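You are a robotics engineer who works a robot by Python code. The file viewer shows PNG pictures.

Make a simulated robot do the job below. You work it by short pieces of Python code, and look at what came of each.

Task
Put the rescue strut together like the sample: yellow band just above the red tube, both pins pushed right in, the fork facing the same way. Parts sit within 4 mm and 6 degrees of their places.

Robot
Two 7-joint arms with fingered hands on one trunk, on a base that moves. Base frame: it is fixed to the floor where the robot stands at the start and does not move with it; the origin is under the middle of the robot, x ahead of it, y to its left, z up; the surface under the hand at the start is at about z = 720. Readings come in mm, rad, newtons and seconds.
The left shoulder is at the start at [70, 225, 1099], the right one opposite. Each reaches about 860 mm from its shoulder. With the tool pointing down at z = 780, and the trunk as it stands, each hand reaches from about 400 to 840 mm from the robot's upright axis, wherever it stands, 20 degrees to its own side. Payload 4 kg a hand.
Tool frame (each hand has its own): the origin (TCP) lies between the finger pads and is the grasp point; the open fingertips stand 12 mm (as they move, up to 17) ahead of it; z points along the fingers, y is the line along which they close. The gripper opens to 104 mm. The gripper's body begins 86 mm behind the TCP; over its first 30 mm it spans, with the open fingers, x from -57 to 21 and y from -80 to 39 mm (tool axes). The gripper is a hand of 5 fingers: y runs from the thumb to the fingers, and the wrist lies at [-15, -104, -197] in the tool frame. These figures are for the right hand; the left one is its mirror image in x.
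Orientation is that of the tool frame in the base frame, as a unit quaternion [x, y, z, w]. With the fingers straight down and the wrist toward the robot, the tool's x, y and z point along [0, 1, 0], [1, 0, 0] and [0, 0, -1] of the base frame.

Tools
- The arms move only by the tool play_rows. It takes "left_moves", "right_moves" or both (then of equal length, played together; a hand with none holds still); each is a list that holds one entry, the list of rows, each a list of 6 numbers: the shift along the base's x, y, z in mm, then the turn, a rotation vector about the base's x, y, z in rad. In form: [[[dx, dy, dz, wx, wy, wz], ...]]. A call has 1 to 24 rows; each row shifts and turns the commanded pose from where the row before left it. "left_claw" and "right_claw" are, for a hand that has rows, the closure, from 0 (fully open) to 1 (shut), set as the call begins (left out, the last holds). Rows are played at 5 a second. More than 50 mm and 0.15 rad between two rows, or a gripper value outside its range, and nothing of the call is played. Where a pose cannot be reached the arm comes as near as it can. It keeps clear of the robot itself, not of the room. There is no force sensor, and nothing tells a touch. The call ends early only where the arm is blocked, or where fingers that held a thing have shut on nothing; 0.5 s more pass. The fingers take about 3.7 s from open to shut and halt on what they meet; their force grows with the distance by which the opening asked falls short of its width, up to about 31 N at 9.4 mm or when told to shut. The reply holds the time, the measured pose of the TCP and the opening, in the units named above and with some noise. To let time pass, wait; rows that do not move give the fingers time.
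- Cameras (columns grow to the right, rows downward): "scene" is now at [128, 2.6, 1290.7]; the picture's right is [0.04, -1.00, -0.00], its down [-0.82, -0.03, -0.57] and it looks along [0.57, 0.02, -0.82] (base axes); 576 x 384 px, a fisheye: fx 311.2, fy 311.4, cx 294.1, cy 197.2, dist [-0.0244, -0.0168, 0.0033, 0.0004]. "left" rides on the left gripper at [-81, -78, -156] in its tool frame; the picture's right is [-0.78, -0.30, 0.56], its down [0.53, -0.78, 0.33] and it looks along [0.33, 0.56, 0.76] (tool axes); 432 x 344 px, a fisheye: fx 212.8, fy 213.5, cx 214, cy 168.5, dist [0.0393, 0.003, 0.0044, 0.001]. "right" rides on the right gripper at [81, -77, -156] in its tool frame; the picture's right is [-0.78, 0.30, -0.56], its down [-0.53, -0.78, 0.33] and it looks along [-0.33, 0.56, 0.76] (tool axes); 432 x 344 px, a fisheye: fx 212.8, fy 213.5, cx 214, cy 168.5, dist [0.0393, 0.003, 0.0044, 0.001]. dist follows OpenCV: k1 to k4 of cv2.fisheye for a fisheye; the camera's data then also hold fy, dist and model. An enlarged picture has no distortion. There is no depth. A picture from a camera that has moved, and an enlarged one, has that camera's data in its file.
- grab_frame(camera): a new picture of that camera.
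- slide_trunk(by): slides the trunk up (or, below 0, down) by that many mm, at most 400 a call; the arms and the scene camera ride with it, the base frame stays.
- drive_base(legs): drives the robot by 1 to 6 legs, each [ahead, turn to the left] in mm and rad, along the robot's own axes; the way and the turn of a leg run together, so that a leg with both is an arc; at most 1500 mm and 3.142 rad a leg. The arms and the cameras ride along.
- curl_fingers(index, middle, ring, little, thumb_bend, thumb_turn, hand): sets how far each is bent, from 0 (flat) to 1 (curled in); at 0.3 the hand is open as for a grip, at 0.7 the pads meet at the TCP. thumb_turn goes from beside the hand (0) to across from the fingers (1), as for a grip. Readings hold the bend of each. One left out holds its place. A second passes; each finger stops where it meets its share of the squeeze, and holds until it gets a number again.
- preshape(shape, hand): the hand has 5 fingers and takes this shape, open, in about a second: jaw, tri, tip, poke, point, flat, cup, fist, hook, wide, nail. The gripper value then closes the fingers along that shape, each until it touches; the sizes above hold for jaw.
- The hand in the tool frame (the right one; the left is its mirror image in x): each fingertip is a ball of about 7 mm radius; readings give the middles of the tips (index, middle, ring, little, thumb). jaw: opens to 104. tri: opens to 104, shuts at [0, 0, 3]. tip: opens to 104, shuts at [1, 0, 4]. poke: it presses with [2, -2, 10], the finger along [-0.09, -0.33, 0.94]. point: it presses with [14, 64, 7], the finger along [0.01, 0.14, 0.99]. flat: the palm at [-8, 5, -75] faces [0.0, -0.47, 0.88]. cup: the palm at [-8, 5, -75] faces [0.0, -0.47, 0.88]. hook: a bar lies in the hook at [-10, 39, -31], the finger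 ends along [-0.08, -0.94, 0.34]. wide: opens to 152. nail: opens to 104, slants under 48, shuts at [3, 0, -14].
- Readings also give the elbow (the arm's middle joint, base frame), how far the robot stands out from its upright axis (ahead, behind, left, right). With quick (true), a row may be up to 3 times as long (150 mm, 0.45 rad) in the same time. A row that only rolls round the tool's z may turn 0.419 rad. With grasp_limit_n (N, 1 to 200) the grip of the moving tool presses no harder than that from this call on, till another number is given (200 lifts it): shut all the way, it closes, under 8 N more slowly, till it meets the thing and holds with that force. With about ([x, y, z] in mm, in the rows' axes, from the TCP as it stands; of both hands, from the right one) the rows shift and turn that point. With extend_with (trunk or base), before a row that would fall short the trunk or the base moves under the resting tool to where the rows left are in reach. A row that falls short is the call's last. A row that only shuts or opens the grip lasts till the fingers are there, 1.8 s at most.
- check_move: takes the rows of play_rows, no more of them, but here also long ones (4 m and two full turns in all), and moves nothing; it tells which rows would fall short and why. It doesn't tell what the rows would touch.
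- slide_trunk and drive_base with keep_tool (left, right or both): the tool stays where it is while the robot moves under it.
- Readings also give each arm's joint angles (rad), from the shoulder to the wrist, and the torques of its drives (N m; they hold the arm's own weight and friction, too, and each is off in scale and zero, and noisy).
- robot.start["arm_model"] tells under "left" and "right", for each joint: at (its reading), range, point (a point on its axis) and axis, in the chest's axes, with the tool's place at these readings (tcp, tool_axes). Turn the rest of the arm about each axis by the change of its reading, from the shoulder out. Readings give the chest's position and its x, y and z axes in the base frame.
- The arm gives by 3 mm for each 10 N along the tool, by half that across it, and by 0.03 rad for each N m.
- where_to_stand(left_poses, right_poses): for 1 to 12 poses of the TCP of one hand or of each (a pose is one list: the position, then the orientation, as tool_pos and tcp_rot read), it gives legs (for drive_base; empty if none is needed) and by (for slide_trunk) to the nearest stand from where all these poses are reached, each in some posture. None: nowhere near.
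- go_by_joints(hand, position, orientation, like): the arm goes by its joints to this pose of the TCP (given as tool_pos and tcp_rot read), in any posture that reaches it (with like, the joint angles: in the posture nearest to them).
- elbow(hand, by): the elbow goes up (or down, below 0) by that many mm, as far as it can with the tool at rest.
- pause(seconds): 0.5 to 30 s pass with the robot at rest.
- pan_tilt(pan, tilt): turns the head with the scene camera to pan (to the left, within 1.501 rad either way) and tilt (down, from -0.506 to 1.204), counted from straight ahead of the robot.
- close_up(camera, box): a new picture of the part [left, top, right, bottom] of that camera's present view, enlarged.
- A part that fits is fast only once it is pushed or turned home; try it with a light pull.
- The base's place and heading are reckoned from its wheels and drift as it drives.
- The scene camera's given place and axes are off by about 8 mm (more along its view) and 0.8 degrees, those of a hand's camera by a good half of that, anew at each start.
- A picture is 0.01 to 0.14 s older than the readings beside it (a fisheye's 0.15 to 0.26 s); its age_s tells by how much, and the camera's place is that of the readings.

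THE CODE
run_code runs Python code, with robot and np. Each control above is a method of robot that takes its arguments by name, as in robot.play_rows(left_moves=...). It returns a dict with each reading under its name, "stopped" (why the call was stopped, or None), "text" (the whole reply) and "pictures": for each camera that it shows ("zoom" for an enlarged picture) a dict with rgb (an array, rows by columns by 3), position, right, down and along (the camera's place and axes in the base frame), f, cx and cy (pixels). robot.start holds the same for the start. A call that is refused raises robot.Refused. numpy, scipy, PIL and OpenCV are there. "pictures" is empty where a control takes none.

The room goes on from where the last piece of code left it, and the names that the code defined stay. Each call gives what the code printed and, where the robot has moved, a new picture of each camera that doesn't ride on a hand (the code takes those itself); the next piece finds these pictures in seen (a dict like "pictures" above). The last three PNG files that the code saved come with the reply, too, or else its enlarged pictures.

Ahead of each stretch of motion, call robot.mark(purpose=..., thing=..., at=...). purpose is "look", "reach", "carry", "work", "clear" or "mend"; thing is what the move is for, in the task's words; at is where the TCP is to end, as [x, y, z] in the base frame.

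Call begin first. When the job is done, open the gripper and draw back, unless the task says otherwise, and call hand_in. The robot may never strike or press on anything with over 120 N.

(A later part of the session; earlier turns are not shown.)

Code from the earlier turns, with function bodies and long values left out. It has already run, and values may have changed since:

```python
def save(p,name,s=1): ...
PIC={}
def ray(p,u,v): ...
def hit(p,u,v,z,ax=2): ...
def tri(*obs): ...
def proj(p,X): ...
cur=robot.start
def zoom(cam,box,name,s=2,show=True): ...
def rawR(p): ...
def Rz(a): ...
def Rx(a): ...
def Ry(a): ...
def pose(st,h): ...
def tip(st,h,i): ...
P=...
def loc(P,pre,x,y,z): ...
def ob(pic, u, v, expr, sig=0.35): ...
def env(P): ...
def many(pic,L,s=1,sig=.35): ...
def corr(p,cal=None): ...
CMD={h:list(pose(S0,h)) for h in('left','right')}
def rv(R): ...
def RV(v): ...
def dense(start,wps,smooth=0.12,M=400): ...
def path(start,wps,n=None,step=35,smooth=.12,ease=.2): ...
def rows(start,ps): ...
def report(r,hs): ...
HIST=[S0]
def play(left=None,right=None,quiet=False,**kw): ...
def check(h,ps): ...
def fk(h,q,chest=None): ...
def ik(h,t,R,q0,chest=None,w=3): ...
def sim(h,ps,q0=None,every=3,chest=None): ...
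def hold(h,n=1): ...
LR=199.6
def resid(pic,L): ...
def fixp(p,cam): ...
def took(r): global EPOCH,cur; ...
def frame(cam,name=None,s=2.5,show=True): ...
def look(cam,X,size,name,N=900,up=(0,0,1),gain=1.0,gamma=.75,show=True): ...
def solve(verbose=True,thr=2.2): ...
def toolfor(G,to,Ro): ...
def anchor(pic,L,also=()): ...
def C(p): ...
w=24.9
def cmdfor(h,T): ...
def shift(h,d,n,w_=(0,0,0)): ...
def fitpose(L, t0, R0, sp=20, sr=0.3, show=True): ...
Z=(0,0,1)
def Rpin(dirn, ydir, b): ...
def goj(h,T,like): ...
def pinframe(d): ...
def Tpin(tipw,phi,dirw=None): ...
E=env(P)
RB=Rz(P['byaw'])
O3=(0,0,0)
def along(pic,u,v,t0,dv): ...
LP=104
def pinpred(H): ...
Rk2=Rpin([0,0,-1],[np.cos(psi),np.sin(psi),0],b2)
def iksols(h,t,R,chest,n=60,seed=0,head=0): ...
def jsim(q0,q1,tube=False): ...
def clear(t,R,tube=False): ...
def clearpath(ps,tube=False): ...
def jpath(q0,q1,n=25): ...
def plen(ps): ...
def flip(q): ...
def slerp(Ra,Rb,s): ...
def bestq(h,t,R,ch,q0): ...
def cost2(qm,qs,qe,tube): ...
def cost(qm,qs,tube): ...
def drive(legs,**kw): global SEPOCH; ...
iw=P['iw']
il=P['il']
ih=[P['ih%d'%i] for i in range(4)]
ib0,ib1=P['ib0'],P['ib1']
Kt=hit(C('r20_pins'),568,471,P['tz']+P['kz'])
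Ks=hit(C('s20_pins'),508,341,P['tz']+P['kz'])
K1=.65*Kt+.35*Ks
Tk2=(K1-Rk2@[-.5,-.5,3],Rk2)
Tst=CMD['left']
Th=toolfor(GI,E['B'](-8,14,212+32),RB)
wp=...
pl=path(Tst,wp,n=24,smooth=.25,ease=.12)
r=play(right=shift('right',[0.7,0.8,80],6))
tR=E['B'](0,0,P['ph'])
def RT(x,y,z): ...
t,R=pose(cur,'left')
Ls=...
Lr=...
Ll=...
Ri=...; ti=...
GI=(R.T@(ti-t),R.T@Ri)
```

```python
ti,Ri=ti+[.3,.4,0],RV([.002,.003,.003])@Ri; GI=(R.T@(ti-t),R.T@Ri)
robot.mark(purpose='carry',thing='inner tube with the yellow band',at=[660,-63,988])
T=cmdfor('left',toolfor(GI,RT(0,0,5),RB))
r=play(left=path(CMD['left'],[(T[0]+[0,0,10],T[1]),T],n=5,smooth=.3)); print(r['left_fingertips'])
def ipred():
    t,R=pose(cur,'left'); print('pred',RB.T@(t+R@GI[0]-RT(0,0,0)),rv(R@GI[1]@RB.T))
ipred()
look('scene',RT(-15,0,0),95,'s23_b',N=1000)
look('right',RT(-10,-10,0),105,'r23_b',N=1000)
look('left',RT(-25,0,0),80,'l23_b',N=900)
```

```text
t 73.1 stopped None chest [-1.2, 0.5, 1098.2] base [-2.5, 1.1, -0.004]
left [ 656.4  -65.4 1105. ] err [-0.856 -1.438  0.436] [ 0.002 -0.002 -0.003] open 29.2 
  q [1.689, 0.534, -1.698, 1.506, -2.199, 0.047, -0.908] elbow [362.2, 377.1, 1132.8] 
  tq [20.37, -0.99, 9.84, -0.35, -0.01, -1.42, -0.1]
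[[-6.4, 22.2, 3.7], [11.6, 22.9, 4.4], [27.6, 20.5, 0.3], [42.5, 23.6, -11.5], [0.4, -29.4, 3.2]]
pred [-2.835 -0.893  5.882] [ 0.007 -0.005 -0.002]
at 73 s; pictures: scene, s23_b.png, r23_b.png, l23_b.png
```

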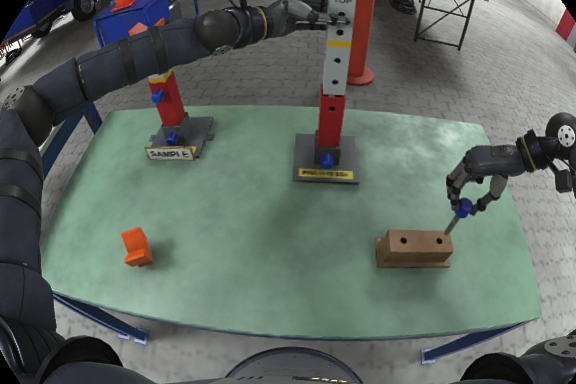

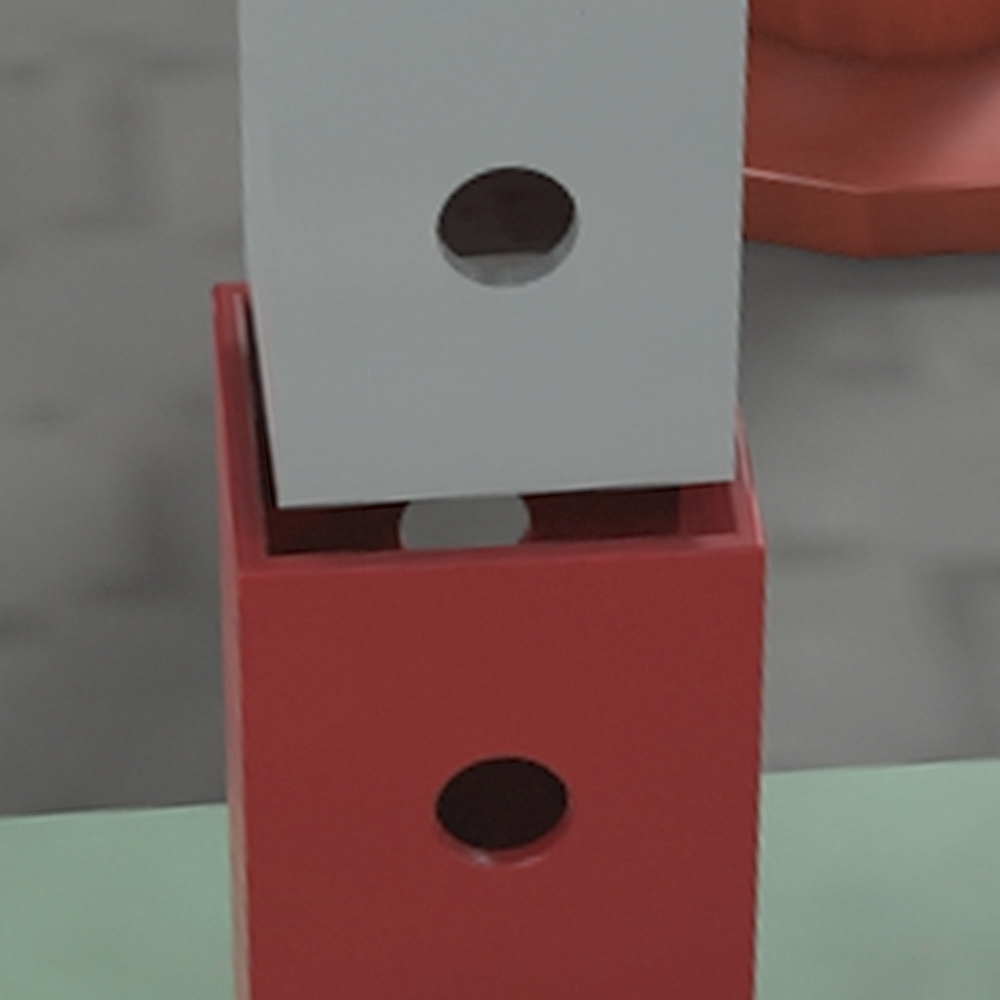

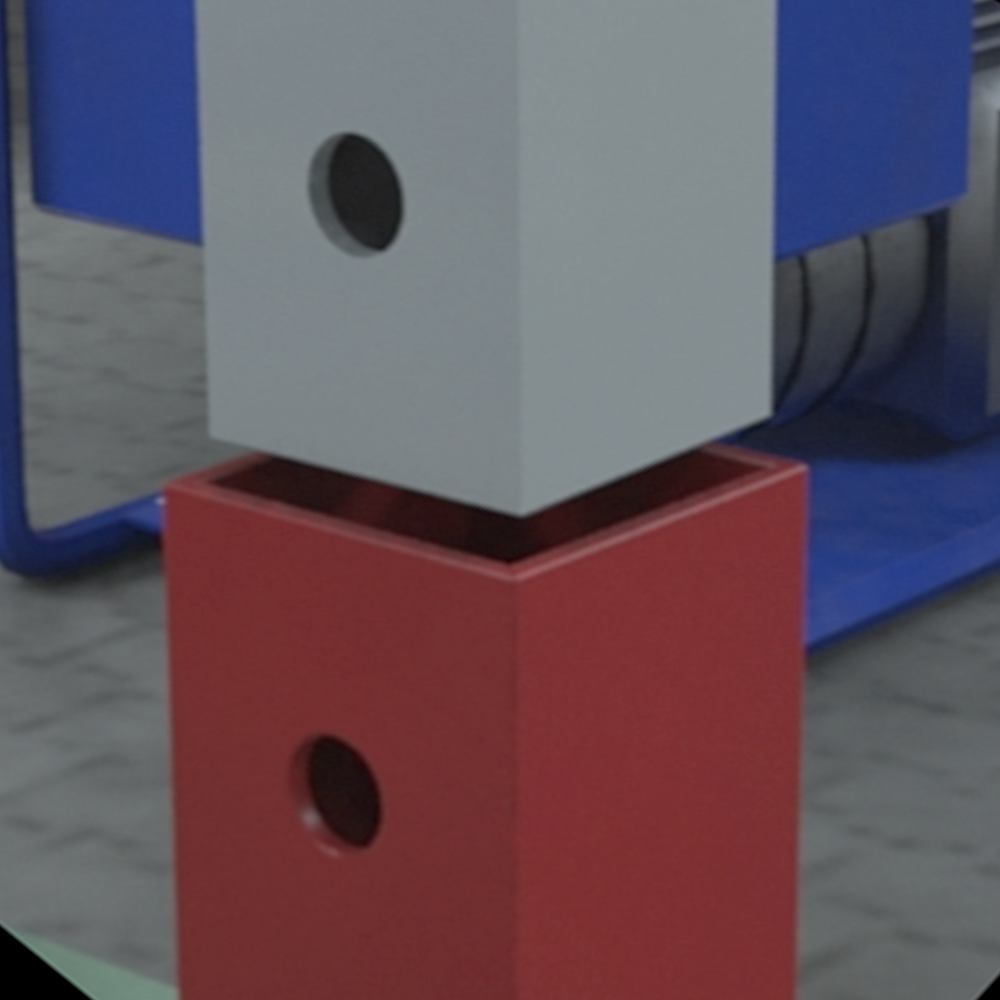

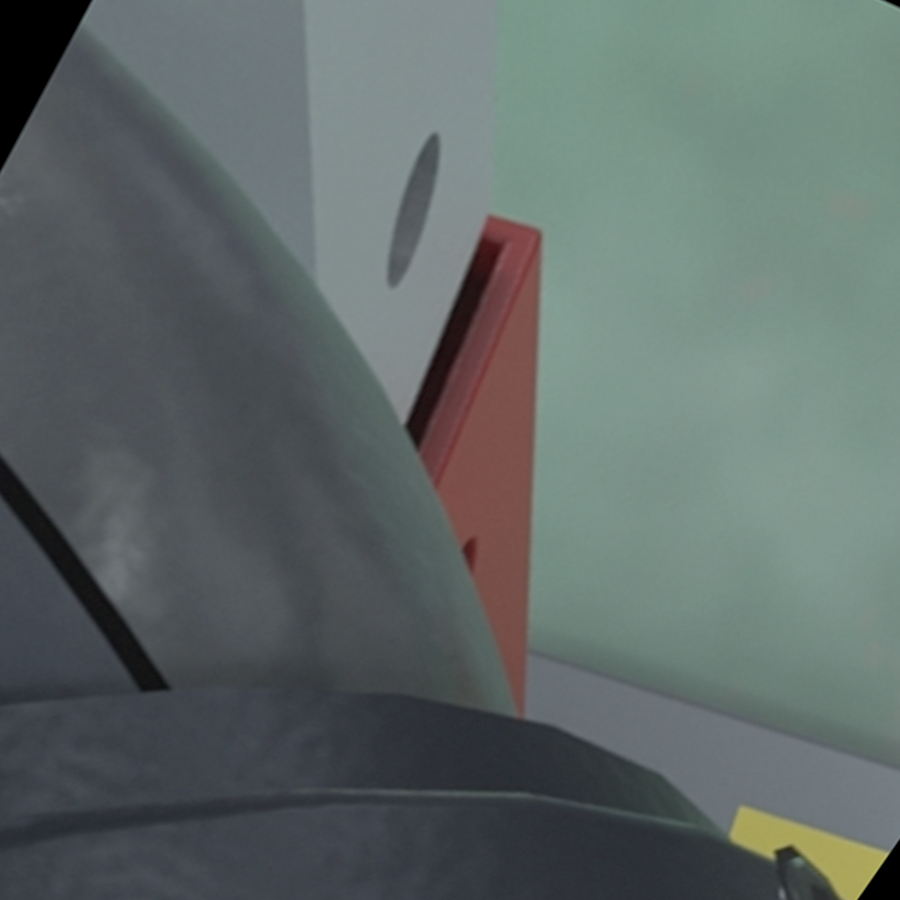

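```python
Ls=[(239,575,(-w,w,0)),(766,546,(-w,-w,0)),(212,284,(w,w,0)),(502,812,(-w,0,-29.8))]
Lr=[(164,485,(-w,w,0)),(514,582,(-w,-w,0)),(810,466,(w,-w,0)),(336,796,(-w,0,-29.8))]
anchor('s23_b',[(u,v,RT(*x)) for u,v,x in Ls]);anchor('r23_b',[(u,v,RT(*x)) for u,v,x in Lr]);anchor('l23_b',[(542,231,RT(-w,-w,0))])
tr,Rr=fitpose([('s23_b',)+l for l in Ls]+[('r23_b',)+l for l in Lr]+[('s23_b',754,990,(-w,-w,0),Z),('r23_b',179,990,(-w,w,0),Z),('r23_b',796,990,(w,-w,0),Z),('l23_b',542,231,(-w,-w,0)),('l23_b',438,487,(-w,-w,0),(0,1,0))],RT(0,0,0),RB); print('red',tr-RT(0,0,0),rv(Rr@RB.T))
t,R=pose(cur,'left')
ti,Ri=fitpose([('s23_b',278,507,(-iw,iw,0)),('s23_b',734,480,(-iw,-iw,0)),('s23_b',508,227,(-iw,0,ih[0])),('s23_b',749,10,(-iw,-iw,0),Z),
('r23_b',209,436,(-iw,iw,0)),('r23_b',523,517,(-iw,-iw,0)),('r23_b',774,414,(iw,-iw,0)),('r23_b',356,194.5,(-iw,0,ih[0])),('r23_b',195,10,(-iw,iw,0),Z),('r23_b',777,10,(iw,-iw,0),Z),
('l23_b',413.5,209.5,(-iw,0,ih[0])),('l23_b',489,214,(-iw,0,0),(0,1,0)),('l23_b',404,426,(-iw,0,0),(0,1,0))],t+R@GI[0],R@GI[1],sr=.01)
print('rel',RB.T@(ti-tr),rv(Ri@Rr.T),'TCP in tube',Ri.T@(t-ti))
```

```text
s23_b shift [-0.045 -0.523  0.021] spread [0.08 0.18 0.43 0.22]
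r23_b shift [0.489 0.244 1.563] spread [0.36 0.38 0.09 0.19]
l23_b shift [ 0.456 -0.098  0.141] spread [0.]
res mm [0.14 0.11 0.25 0.12 0.25 0.21 0.16 0.17 0.08 0.36 0.36 0.15 0.01] sd [0.16  0.128 0.155 0.004 0.005 0.005]
red [ 0.119 -0.064 -0.059] [-0.002  0.    -0.008]
res mm [0.36 0.19 0.18 0.1  0.32 0.16 0.35 0.14 0.38 0.04 0.61 0.1  0.1 ] sd [0.16  0.179 0.152 0.004 0.005 0.006]
rel [ 0.282 -0.446  5.663] [ 0.004 -0.016  0.015] TCP in tube [  4.076  -3.141 167.491]
at 73 s; pictures: none, as the robot has not moved
```

```python
GI=(R.T@(ti-t),R.T@Ri)
Rt=RV([-.002,-.004,-.005])@RB
T=cmdfor('left',toolfor(GI,tr+[0.2,0,0.7],Rt))
r=play(left=path(CMD['left'],[T],n=2)); ipred()
def trio(z=0):
    look('scene',RT(-15,0,z),95,'s23_b',N=800)
    look('right',RT(-10,-10,z),105,'r23_b',N=800)
    look('left',RT(-25,0,z),80,'l23_b',N=700)
trio()
```

```text
t 74.0 stopped None chest [-1.2, 0.6, 1098.2] base [-2.5, 1.1, -0.004]
left [ 657.8  -62.  1099.2] err [-1.27   0.804 -0.388] [-0.005  0.002  0.001] open 29.2 
  q [1.705, 0.531, -1.738, 1.492, -2.176, 0.009, -0.897] elbow [361.8, 374.3, 1133.8] 
  tq [19.95, -0.36, 10.07, -0.45, -0.03, -1.3, -0.08]
pred [-0.812  1.058 -0.183] [-0.009  0.    -0.001]
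at 74 s; pictures: scene, s23_b.png, r23_b.png, l23_b.png
```

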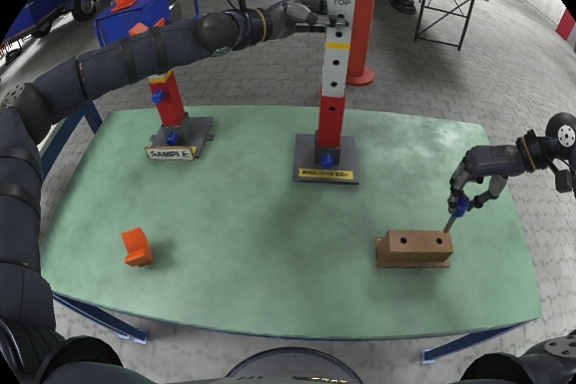

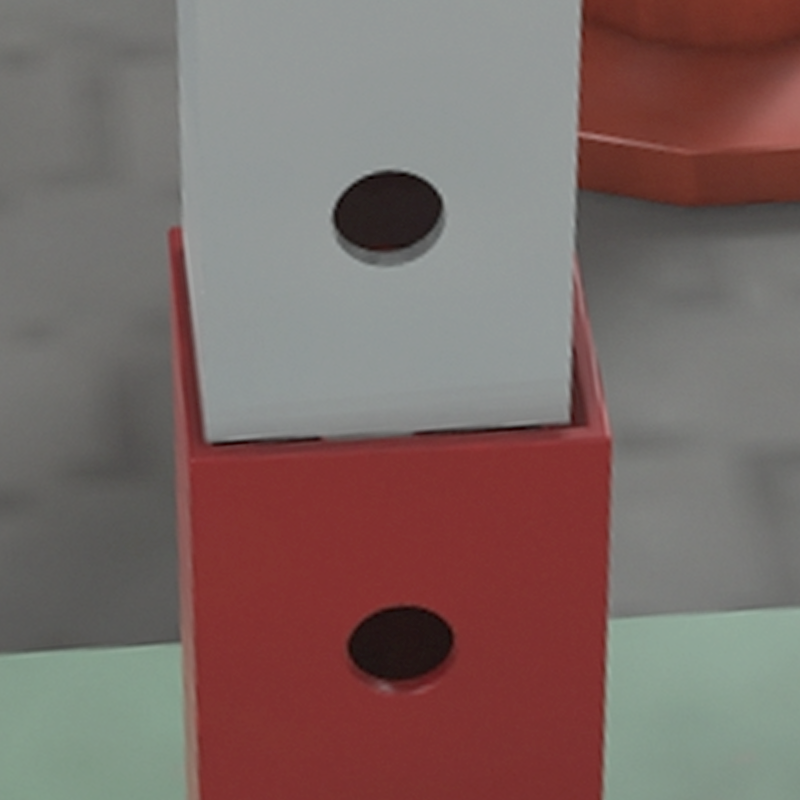

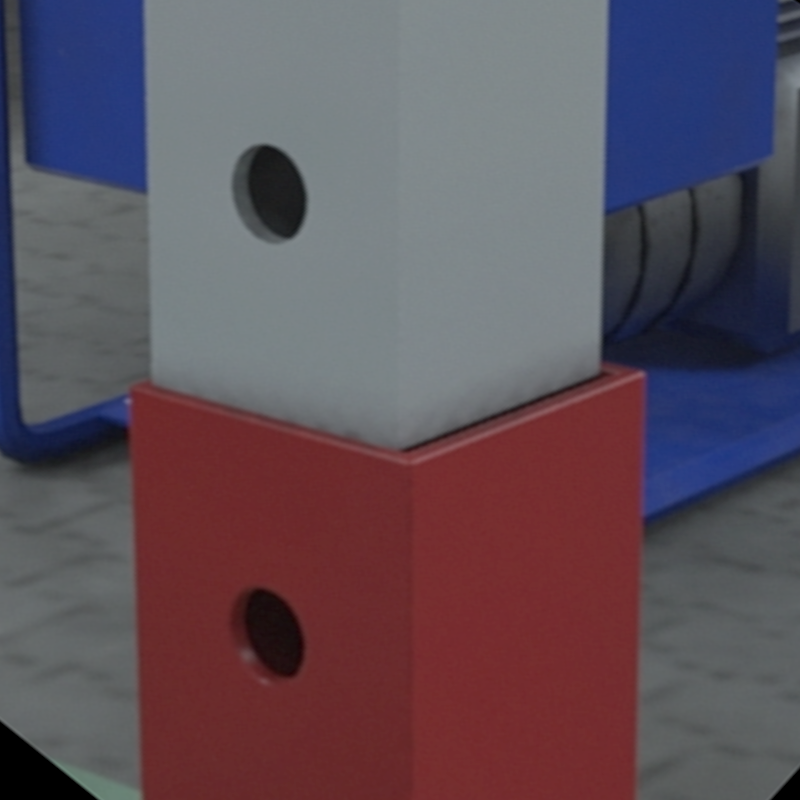

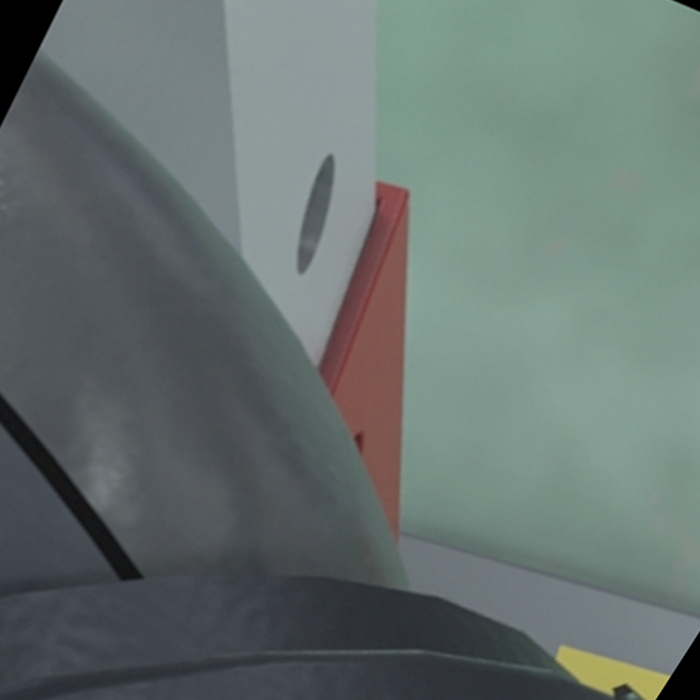

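```python
def steps(h,L): c=CMD[h]; return [(c[0]+np.array(d,float),c[1]) for d in L]
r=play(left=steps('left',[[.8,-1.5,0],[.9,-1.6,-2],[.9,-1.6,-5]])); ipred(); print(r['left_fingertips'])
trio()
```

```text
t 75.1 stopped None chest [-1.1, 0.6, 1098.2] base [-2.4, 1.1, -0.004]
left [ 658.8  -63.9 1094.5] err [-1.17   0.504 -0.088] [-0.003  0.     0.001] open 29.2 
  q [1.679, 0.527, -1.717, 1.491, -2.187, 0.017, -0.909] elbow [361.9, 369.6, 1127.8] 
  tq [19.92, -0.46, 10.19, -0.23, 0.0, -1.48, -0.04]
pred [ 0.554 -0.486 -4.887] [-0.007 -0.002 -0.001]
[[-6.4, 22.2, 3.7], [11.6, 22.9, 4.4], [27.1, 20.5, 0.4], [42.5, 23.6, -11.5], [0.4, -29.4, 3.2]]
at 75 s; pictures: scene, s23_b.png, r23_b.png, l23_b.png
```

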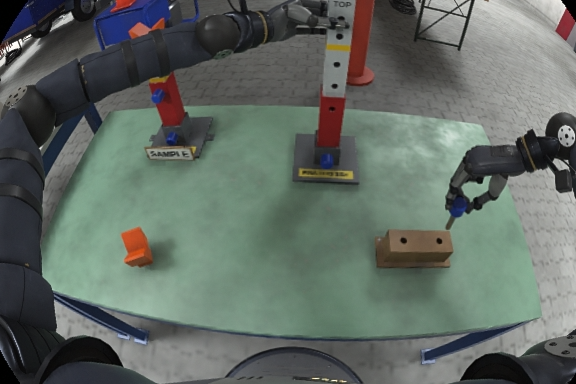

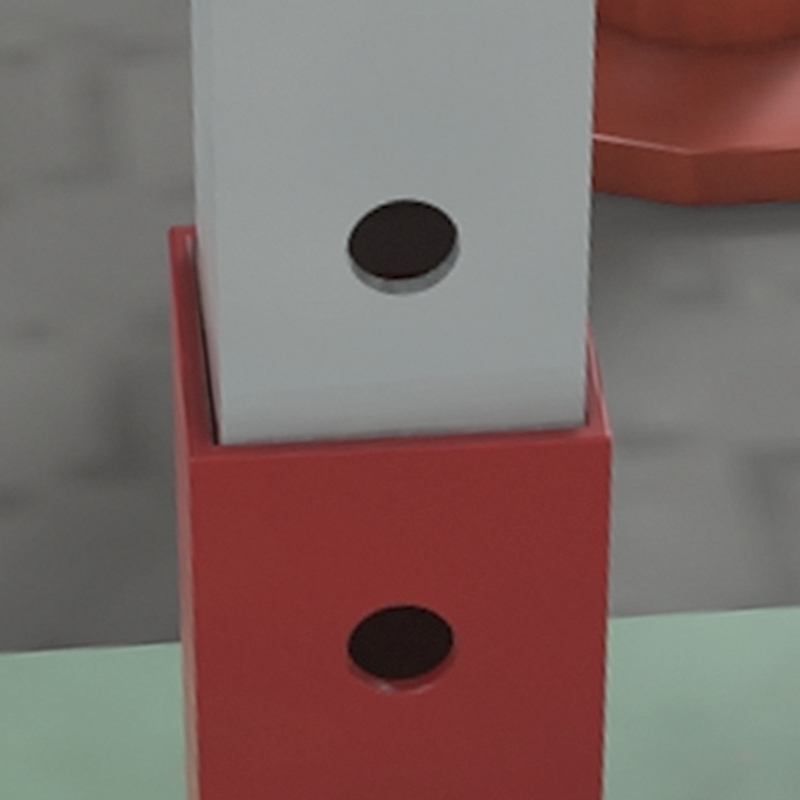

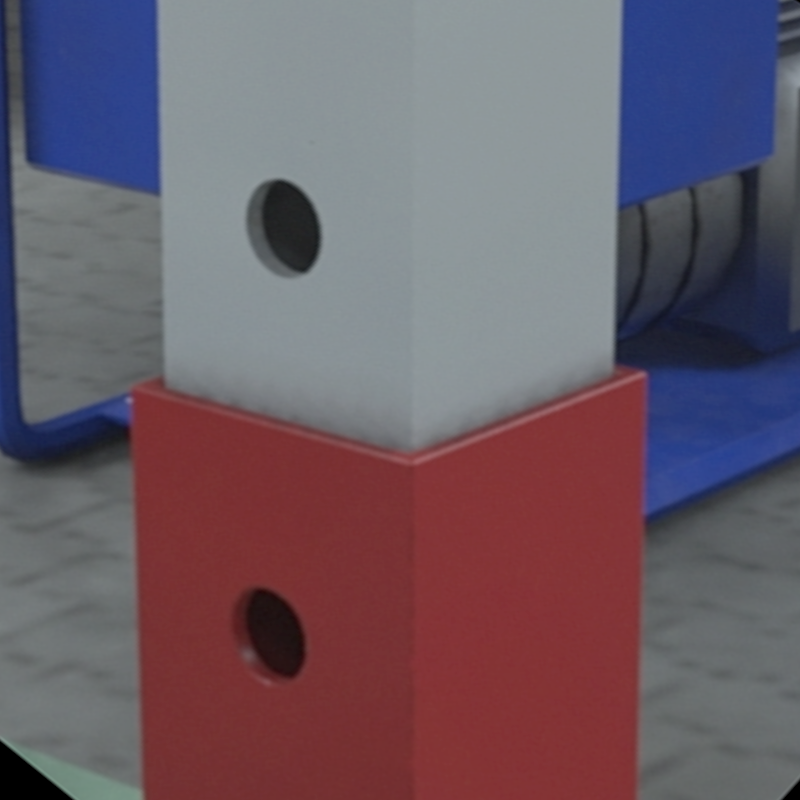

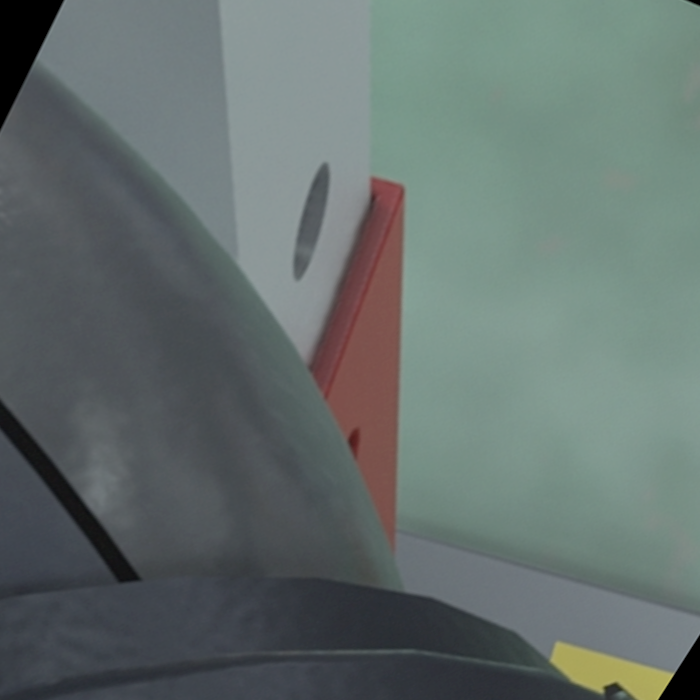

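```python
for s in HIST[-5:]: print(s['time'],s['right_opening'],s['right_fingertips'],s['right_bend'])
t,R=pose(cur,'right')
look('scene',t+[0,0,-25],170,'s24_a',N=900)
look('right',t+[0,0,-20],130,'r24_a',N=900)
look('left',t+[0,0,-30],170,'l24_a',N=900)
```

```text
69.7 16.3 [[9.8, 14.4, 3.9], [-11.5, 15.7, 3.5], [-24.9, -7.3, -59.9], [-35.9, -7.8, -65.4], [-0.1, -18.8, 3.2]] [0.64, 0.64, 0.98, 0.99, 0.62, 1.0]
71.3 14.9 [[8.7, 15.2, 4.7], [-8.9, 15.1, 3.5], [-25.1, -4.7, -65.9], [-37.0, -5.3, -71.2], [-0.7, -19.3, 2.8]] [0.63, 0.64, 1.0, 1.0, 0.62, 1.0]
73.1 14.9 [[8.7, 15.2, 4.7], [-8.9, 15.1, 3.5], [-25.1, -4.7, -65.9], [-37.0, -5.3, -71.2], [-0.7, -19.3, 2.8]] [0.63, 0.64, 1.0, 1.0, 0.62, 1.0]
74.0 11.6 [[13.8, 25.4, 6.1], [-10.2, -1.6, -4.3], [-25.1, -4.7, -65.9], [-37.0, -5.3, -71.2], [2.0, -8.1, -0.3]] [0.54, 0.75, 1.0, 1.0, 0.65, 1.0]
75.1 11.5 [[9.5, 28.1, 6.5], [-9.7, -2.5, -3.7], [-25.1, -4.7, -65.9], [-37.0, -5.3, -71.2], [5.5, -6.7, 0.0]] [0.52, 0.74, 1.0, 1.0, 0.65, 1.0]
at 75 s; pictures: s24_a.png, r24_a.png, l24_a.png
```

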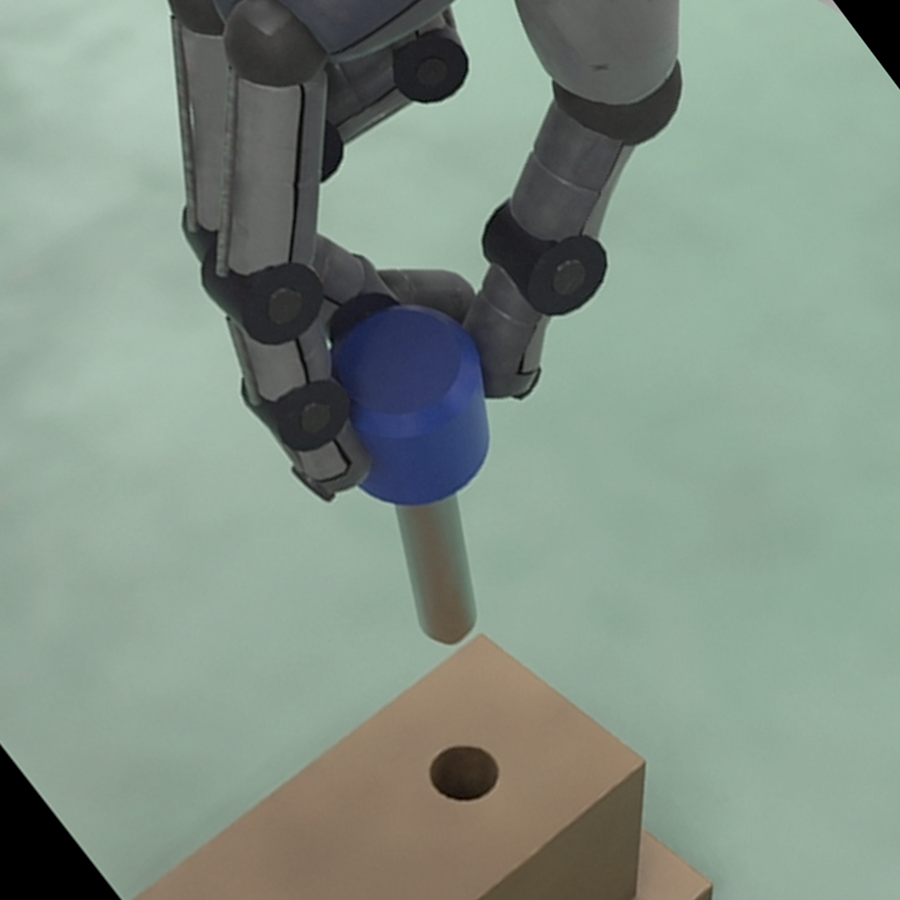

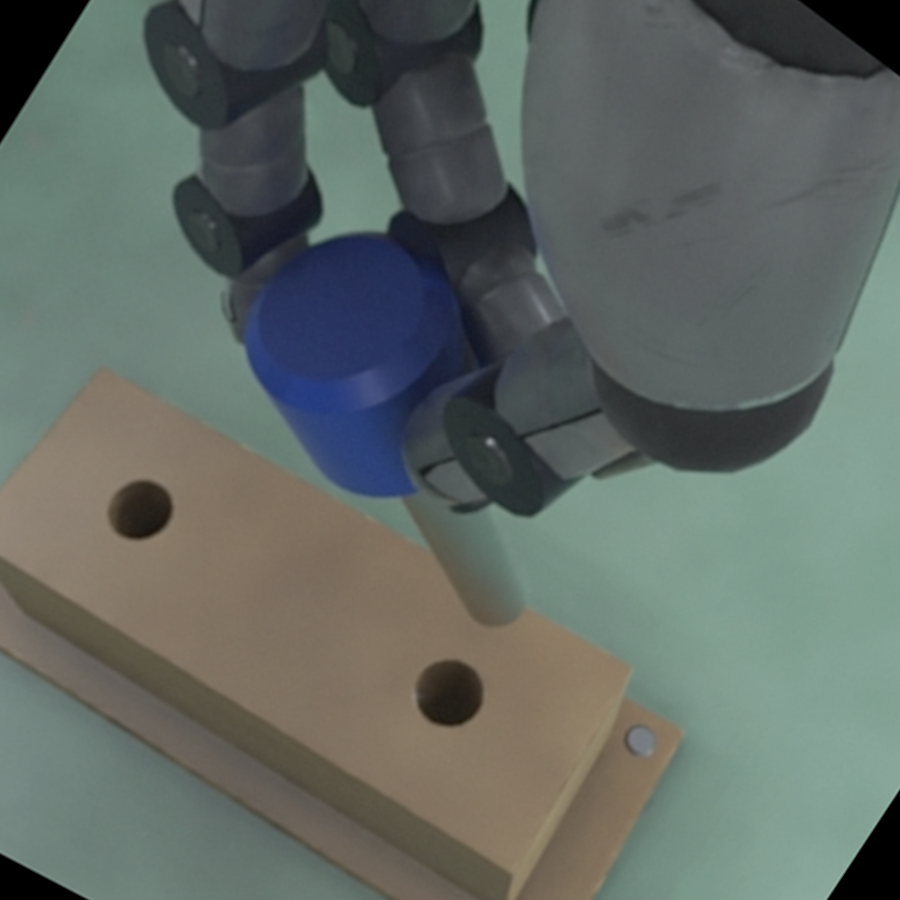

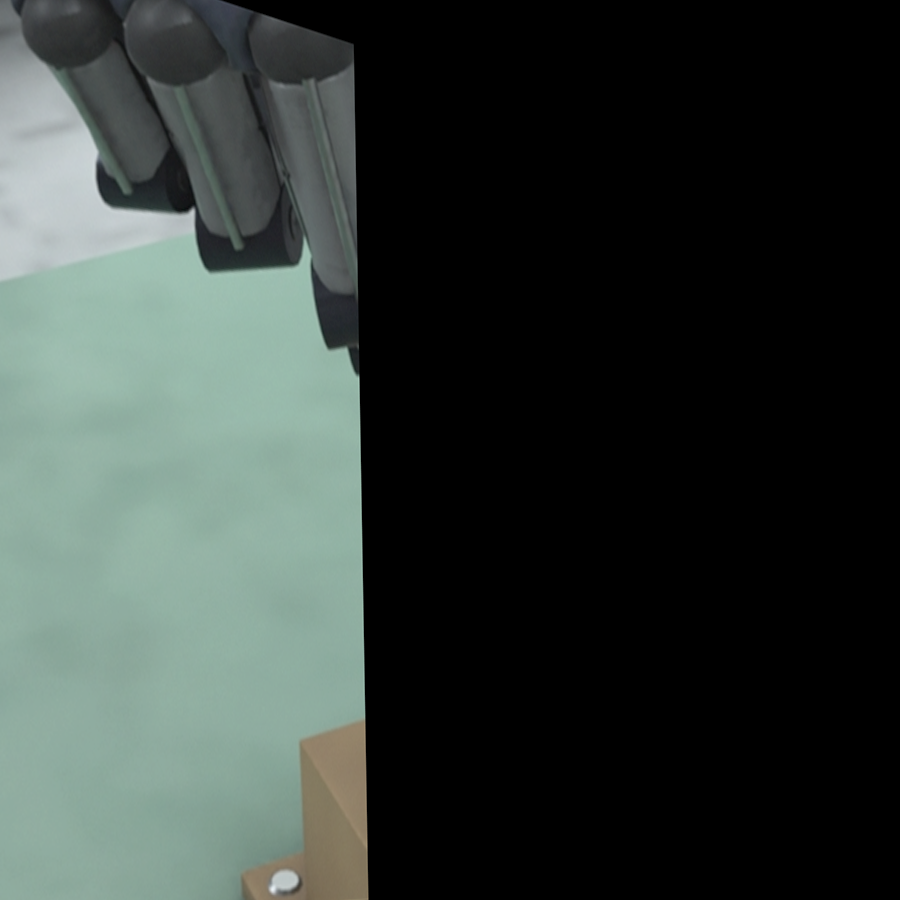

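```python
off=np.array([1.2,1.0,0])
HK1=np.array([P['k1x'],P['k1y'],P['tz']+P['hz']])+off; HK0=np.array([P['k0x'],P['k0y'],P['tz']+P['hz']])+off
anchor('s24_a',[(464,773,HK1),(646,762,E['H'](-P['ha'],-P['hb'],P['hz'])+off),(481,632,E['H'](P['ha'],-P['hb'],P['hz'])+off)])
anchor('r24_a',[(449,692,HK1),(141,509,HK0),(632,668,E['H'](P['ha'],-P['hb'],P['hz'])+off),(511,877,E['H'](-P['ha'],-P['hb'],P['hz'])+off)])
A,ra=tri((C('s24_a'),402,359),(C('r24_a'),343,309)); Bp,rb=tri((C('s24_a'),447,613),(C('r24_a'),495,597))
d=(Bp-A)/np.linalg.norm(Bp-A); print(A,ra,Bp,rb,np.linalg.norm(Bp-A),d)
tp,Rp=fitpose([('s24_a',402,359,(0,0,-104)),('r24_a',343,309,(0,0,-104)),('s24_a',447,613,(0,0,-9.5)),('r24_a',495,597,(0,0,-9.5)),('s24_a',427,503,O3,Z),('r24_a',466,540,O3,Z)],A+104*d,pinframe(d))
t,R=pose(cur,'right'); dp=R.T@Rp[:,2]; ap=R.T@(tp-t)-LP*dp
print('tip rel hole',tp-HK1,Rp[:,2],'tool',ap,dp,'knob mid',ap+14*dp)
```

```text
s24_a shift [0.751 0.187 0.288] spread [0.57 0.49 0.2 ]
r24_a shift [1.242 0.942 0.544] spread [0.56 0.66 0.49 0.72]
[ 396.998 -271.708  912.961] [0.2, 0.2] [ 405.681 -291.867  818.611] [0.1, 0.1] 96.86870215840706 [ 0.09  -0.208 -0.974]
res mm [0.51 0.47 0.49 0.51 0.17 0.18] sd [0.245 0.233 0.338 0.026 0.063 0.292]
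tip rel hole [ 9.617 -6.776 33.366] [ 0.082 -0.21  -0.974] tool [ 9.251 12.728 -9.456] [-0.332 -0.154  0.931] knob mid [ 4.605 10.569  3.573]
at 75 s; pictures: none, as the robot has not moved
```

```python
def align(a,b):
    v=np.cross(a,b); s=np.linalg.norm(v); return RV(v/s*np.arctan2(s,a@b)) if s>1e-9 else np.eye(3)
Rv=align(R@dp,np.array([0,0,-1.]))@R
T=cmdfor('right',(HK1+[0,0,1]-Rv@(ap+LP*dp),Rv))
robot.mark(purpose='mend',thing='upper pin',at=[float(x) for x in T[0]-[0,0,48]])
r=play(right=path(CMD['right'],[(T[0]+[0,0,10],T[1]),T],n=5,smooth=.3)); print(r['right_fingertips'])
t,R=pose(cur,'right'); print(t+R@(ap+LP*dp)-HK1)
look('scene',HK1+[0,0,50],140,'s25_a',N=900)
look('right',HK1+[0,0,60],110,'r25_a',N=900)
```

```text
t 76.7 stopped None chest [-1.2, 0.5, 1098.2] base [-2.5, 1.1, -0.004]
right [ 394.2 -299.8  868.9] err [-1.246 -1.829  0.556] [-0.003  0.003 -0.004] open 11.1 
  q [0.243, 1.278, -0.227, 1.861, 2.091, -1.314, -0.745] elbow [110.3, -540.0, 1003.8] 
  tq [9.48, 11.07, 7.24, 3.02, 0.7, 0.4, 0.18]
[[14.3, 27.3, 5.9], [-10.1, 1.2, -1.4], [-25.1, -4.7, -65.9], [-37.0, -5.3, -71.2], [-0.1, -5.0, -1.7]]
[-2.449 -1.158  1.37 ]
at 77 s; pictures: scene, s25_a.png, r25_a.png
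```

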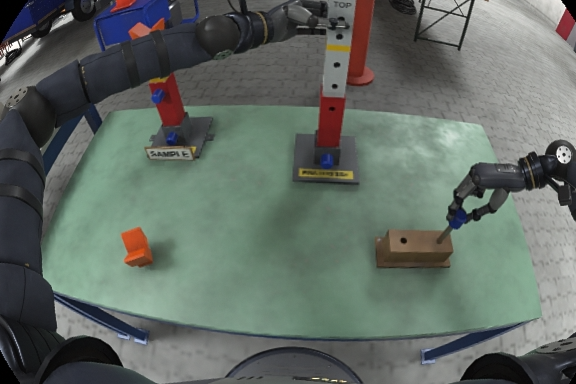

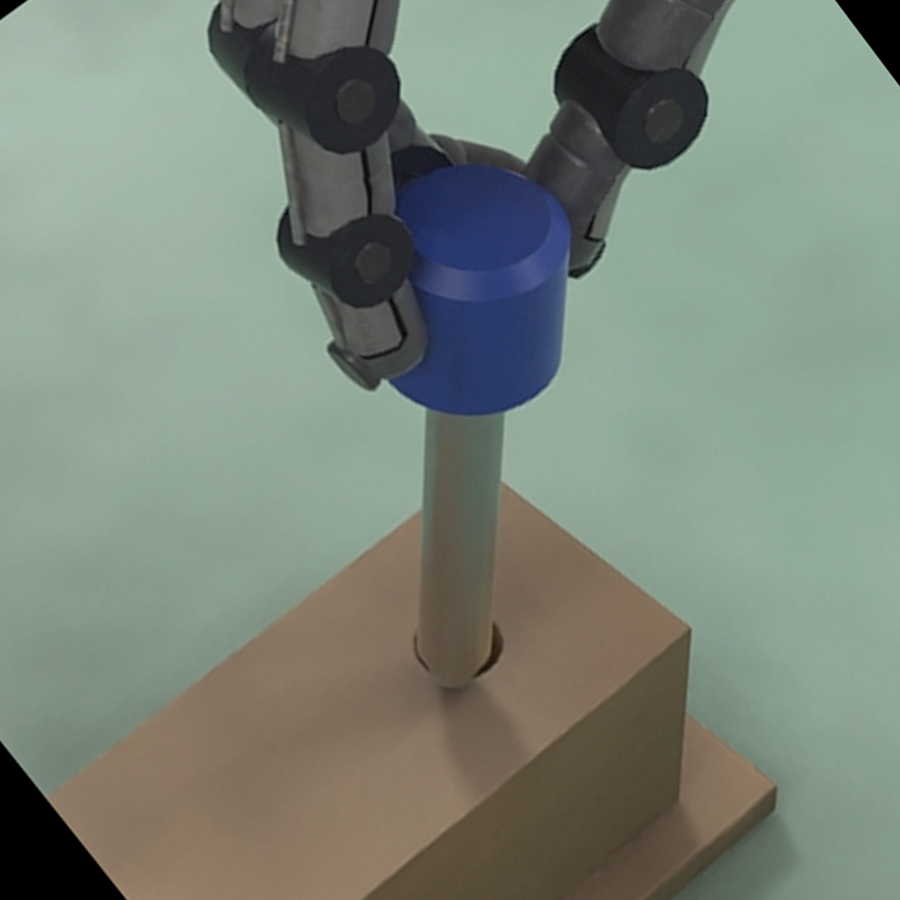

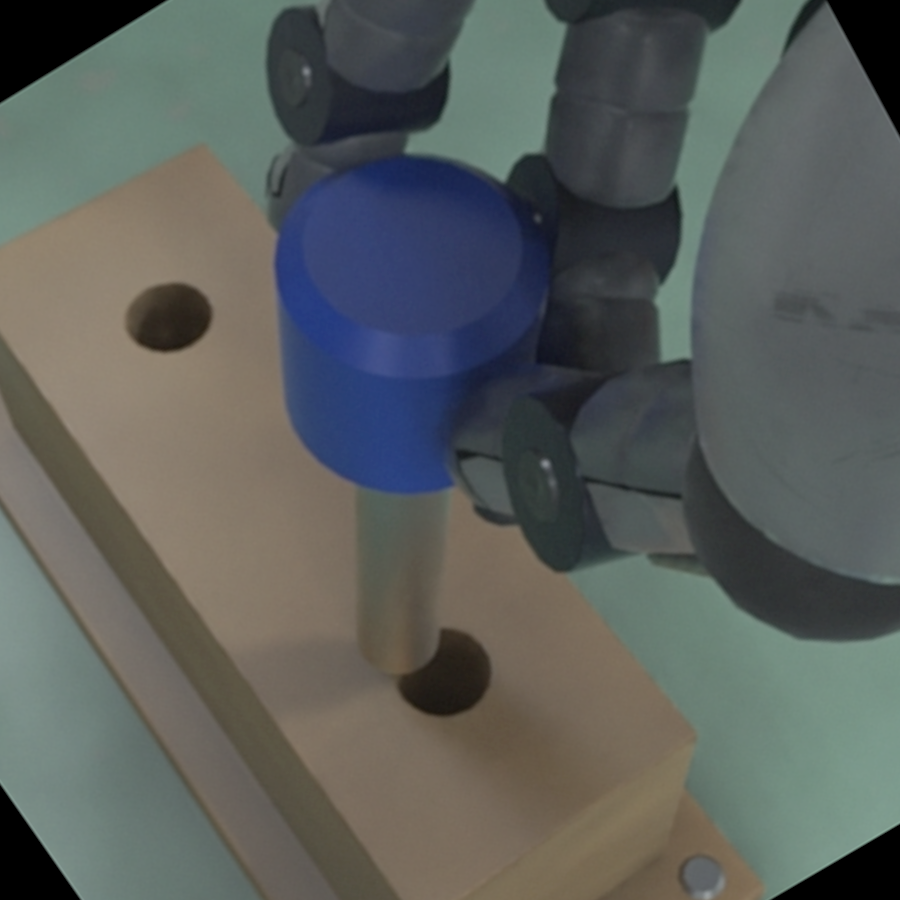

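```python
anchor('s25_a',[(458.5,647,HK1),(692,629,E['H'](-P['ha'],-P['hb'],P['hz'])+off)])
anchor('r25_a',[(444,672,HK1),(697,737,E['H'](P['ha'],-P['hb'],P['hz'])+off),(169,317,HK0)])
tp,Rp=fitpose([('s25_a',478,217,(0,0,-104)),('r25_a',412,246,(0,0,-104)),('s25_a',454.5,651,(0,0,-9.5)),('r25_a',398.5,635,(0,0,-9.5)),('s25_a',465,420,O3,Z),('r25_a',404,495,O3,Z)],t+R@(ap+LP*dp),R@pinframe(dp))
dp=R.T@Rp[:,2]; ap=R.T@(tp-t)-LP*dp
print('tip rel hole',tp-HK1,Rp[:,2],'tool',ap,dp,'knob mid',ap+14*dp)
```

```text
s25_a shift [1.262 0.387 0.416] spread [0.31 0.31]
r25_a shift [1.975 0.371 0.789] spread [0.5  0.48 0.06]
res mm [0.84 0.77 1.11 0.76 0.11 0.22] sd [0.245 0.246 0.284 0.005 0.009 0.3  ]
tip rel hole [-4.801  5.738  0.815] [-0.019  0.06  -0.998] tool [ 9.443 12.753 -8.566] [-0.292 -0.106  0.951] knob mid [ 5.362 11.267  4.743]
at 77 s; pictures: none, as the robot has not moved
```

```python
Rv=align(R@dp,np.array([0,0,-1.]))@R
T=cmdfor('right',(HK1+[0,0,2]-Rv@(ap+LP*dp),Rv))
c=CMD['right']
r=play(right=[((c[0]+T[0])/2+[0,0,2],slerp(c[1],T[1],.5)),T,(T[0]-[0,0,5],T[1]),(T[0]-[0,0,10],T[1])]); print(r['right_fingertips'])
t,R=pose(cur,'right'); print(t+R@(ap+LP*dp)-HK1)
look('scene',HK1+[0,0,45],140,'s25_a',N=900)
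look('right',HK1+[0,0,55],110,'r25_a',N=900)
```

```text
t 78.9 stopped stopped in row 4 (right hand): the held thing left the tool; the commanded pose is now the measured one chest [-1.2, 0.6, 1098.2] base [-2.5, 1.1, -0.004]
right [ 396.6 -297.9  860.1] err [-1.923  0.317 -0.423] [-0.001  0.002 -0.001] open 0.0 
  q [0.269, 1.271, -0.255, 1.887, 2.021, -1.304, -0.719] elbow [114.1, -537.5, 1001.1] 
  tq [9.04, 9.77, 6.97, 2.69, 0.6, 0.45, 0.12]
time: 78.9
left_tool_pos: [659.3, -63.9, 1095.0]
left_tcp_rot: [0.529, 0.525, -0.479, 0.464]
left_opening: 29.2
left_shape: jaw
left_bend: [0.58, 0.58, 0.6, 0.59, 0.55, 1.0]
left_fingertips: [[-6.0, 23.2, 3.7], [11.6, 22.9, 4.4], [27.1, 20.5, 0.4], [42.5, 23.6, -11.5], [0.1, -28.8, 2.9]]
left_joint angles: [1.682, 0.525, -1.721, 1.489, -2.187, 0.014, -0.909]
left_joint torques: [19.91, -1.12, 10.03, 0.05, 0.05, -1.42, -0.07]
left_elbow: [361.9, 369.6, 1127.8]
right_tool_pos: [396.6, -297.9, 860.1]
right_tcp_rot: [0.21, 0.965, 0.085, -0.133]
right_opening: 0.0
right_shape: tri
right_bend: [0.7, 0.69, 0.96, 0.96, 0.71, 1.0]
right_fingertips: [[9.6, 6.1, 4.4], [-9.4, 7.9, 5.1], [-25.9, -6.4, -55.8], [-35.7, -8.7, -61.7], [-1.2, -2.8, 1.7]]
right_joint angles: [0.269, 1.271, -0.255, 1.887, 2.021, -1.304, -0.719]
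right_joint torques: [9.04, 9.77, 6.97, 2.69, 0.6, 0.45, 0.12]
right_elbow: [114.1, -537.5, 1001.1]
right joints allow a turn about the tool's z of: [3.316, -2.443]
trunk travel left (down, up): [-593.0, 347.0]
robot x, y, heading: [-2.5, 1.1, -0.004]
stands out: [722.0, 270.0, 445.0, 612.0]
chest position: [-1.2, 0.6, 1098.2]
chest axes: [[1.0, 0.0012, -0.0006], [-0.0012, 1.0, 0.0001], [0.0006, -0.0001, 1.0]]
head pan, tilt: [0.035, 0.963]
stopped in row 4 (right hand): the held thing left the tool; the commanded pose is now the measured one
[[9.6, 6.1, 4.4], [-9.4, 7.9, 5.1], [-25.9, -6.4, -55.8], [-35.7, -8.7, -61.7], [-1.2, -2.8, 1.7]]
[-0.706  2.35  -8.949]
at 79 s; pictures: scene, s25_a.png, r25_a.png
```

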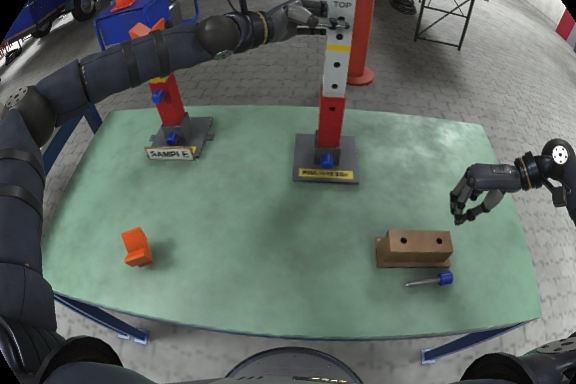

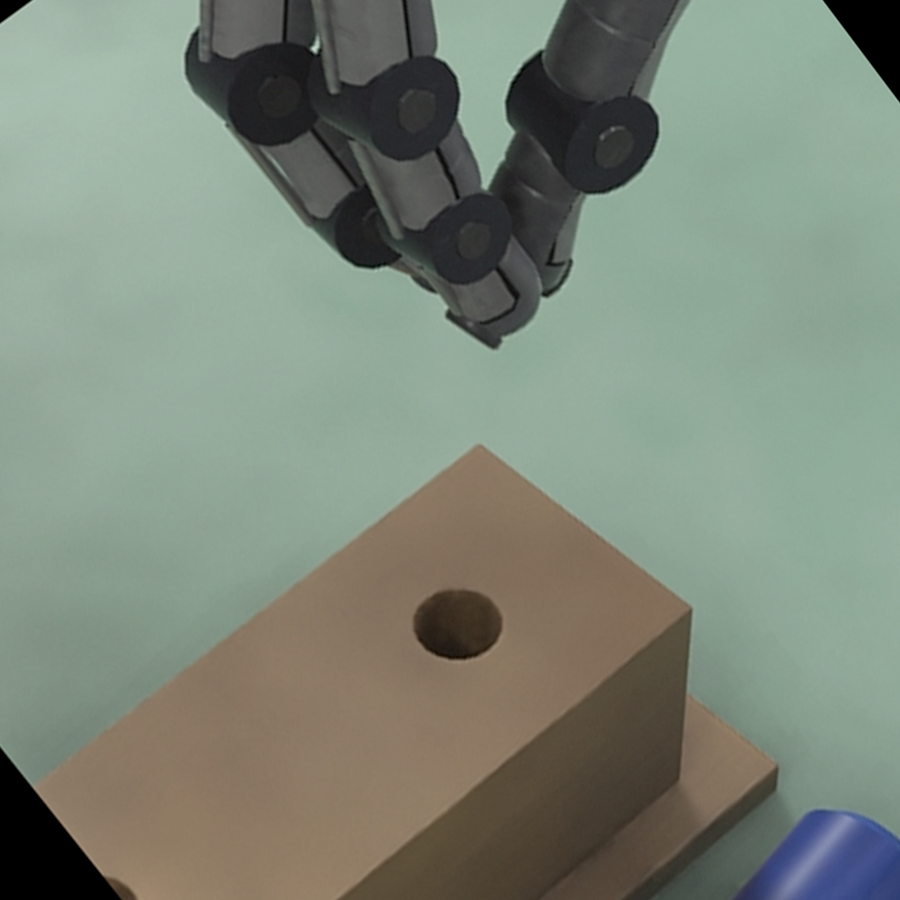

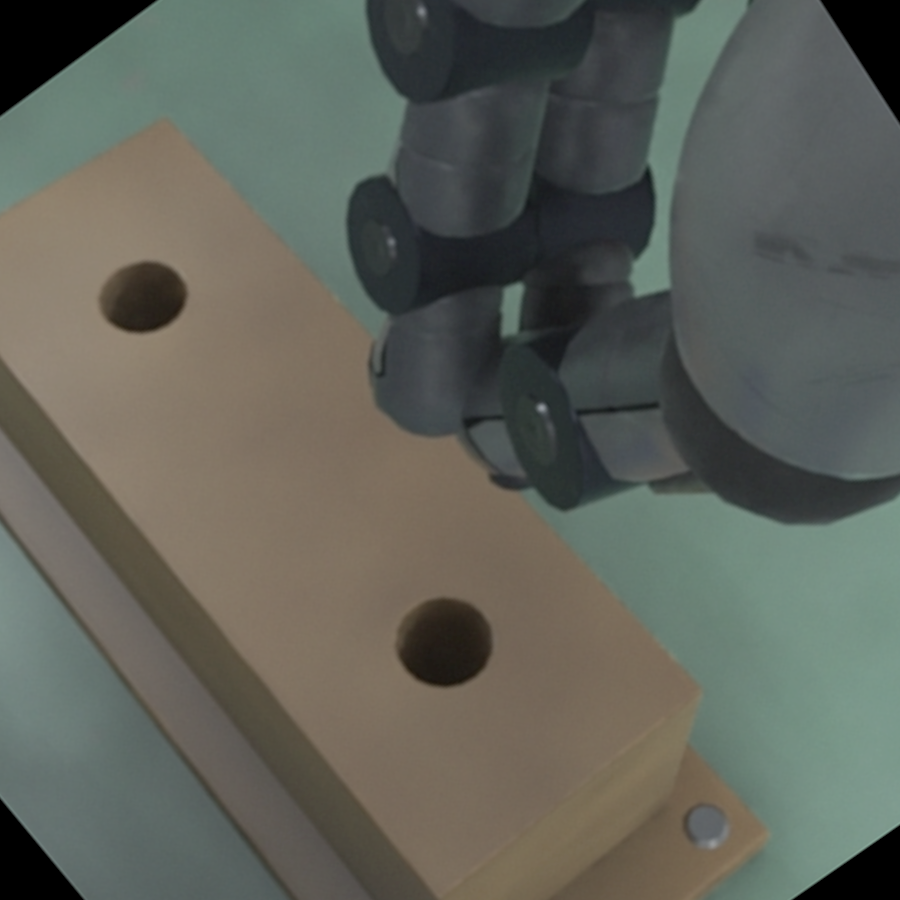

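```python
for h in CMD: CMD[h]=list(pose(cur,h))
PIC['s_now']=frame('scene')
X=hit(C('s_now'),432,281,730);print(X)
look('scene',X,170,'s26_a',N=1000)
look('right',X,170,'r26_a',N=1000)
frame('right','r26')
```

```text
[ 326.928 -278.832  730.   ]
at 79 s; pictures: s26_a.png, r26_a.png, r26.png
```

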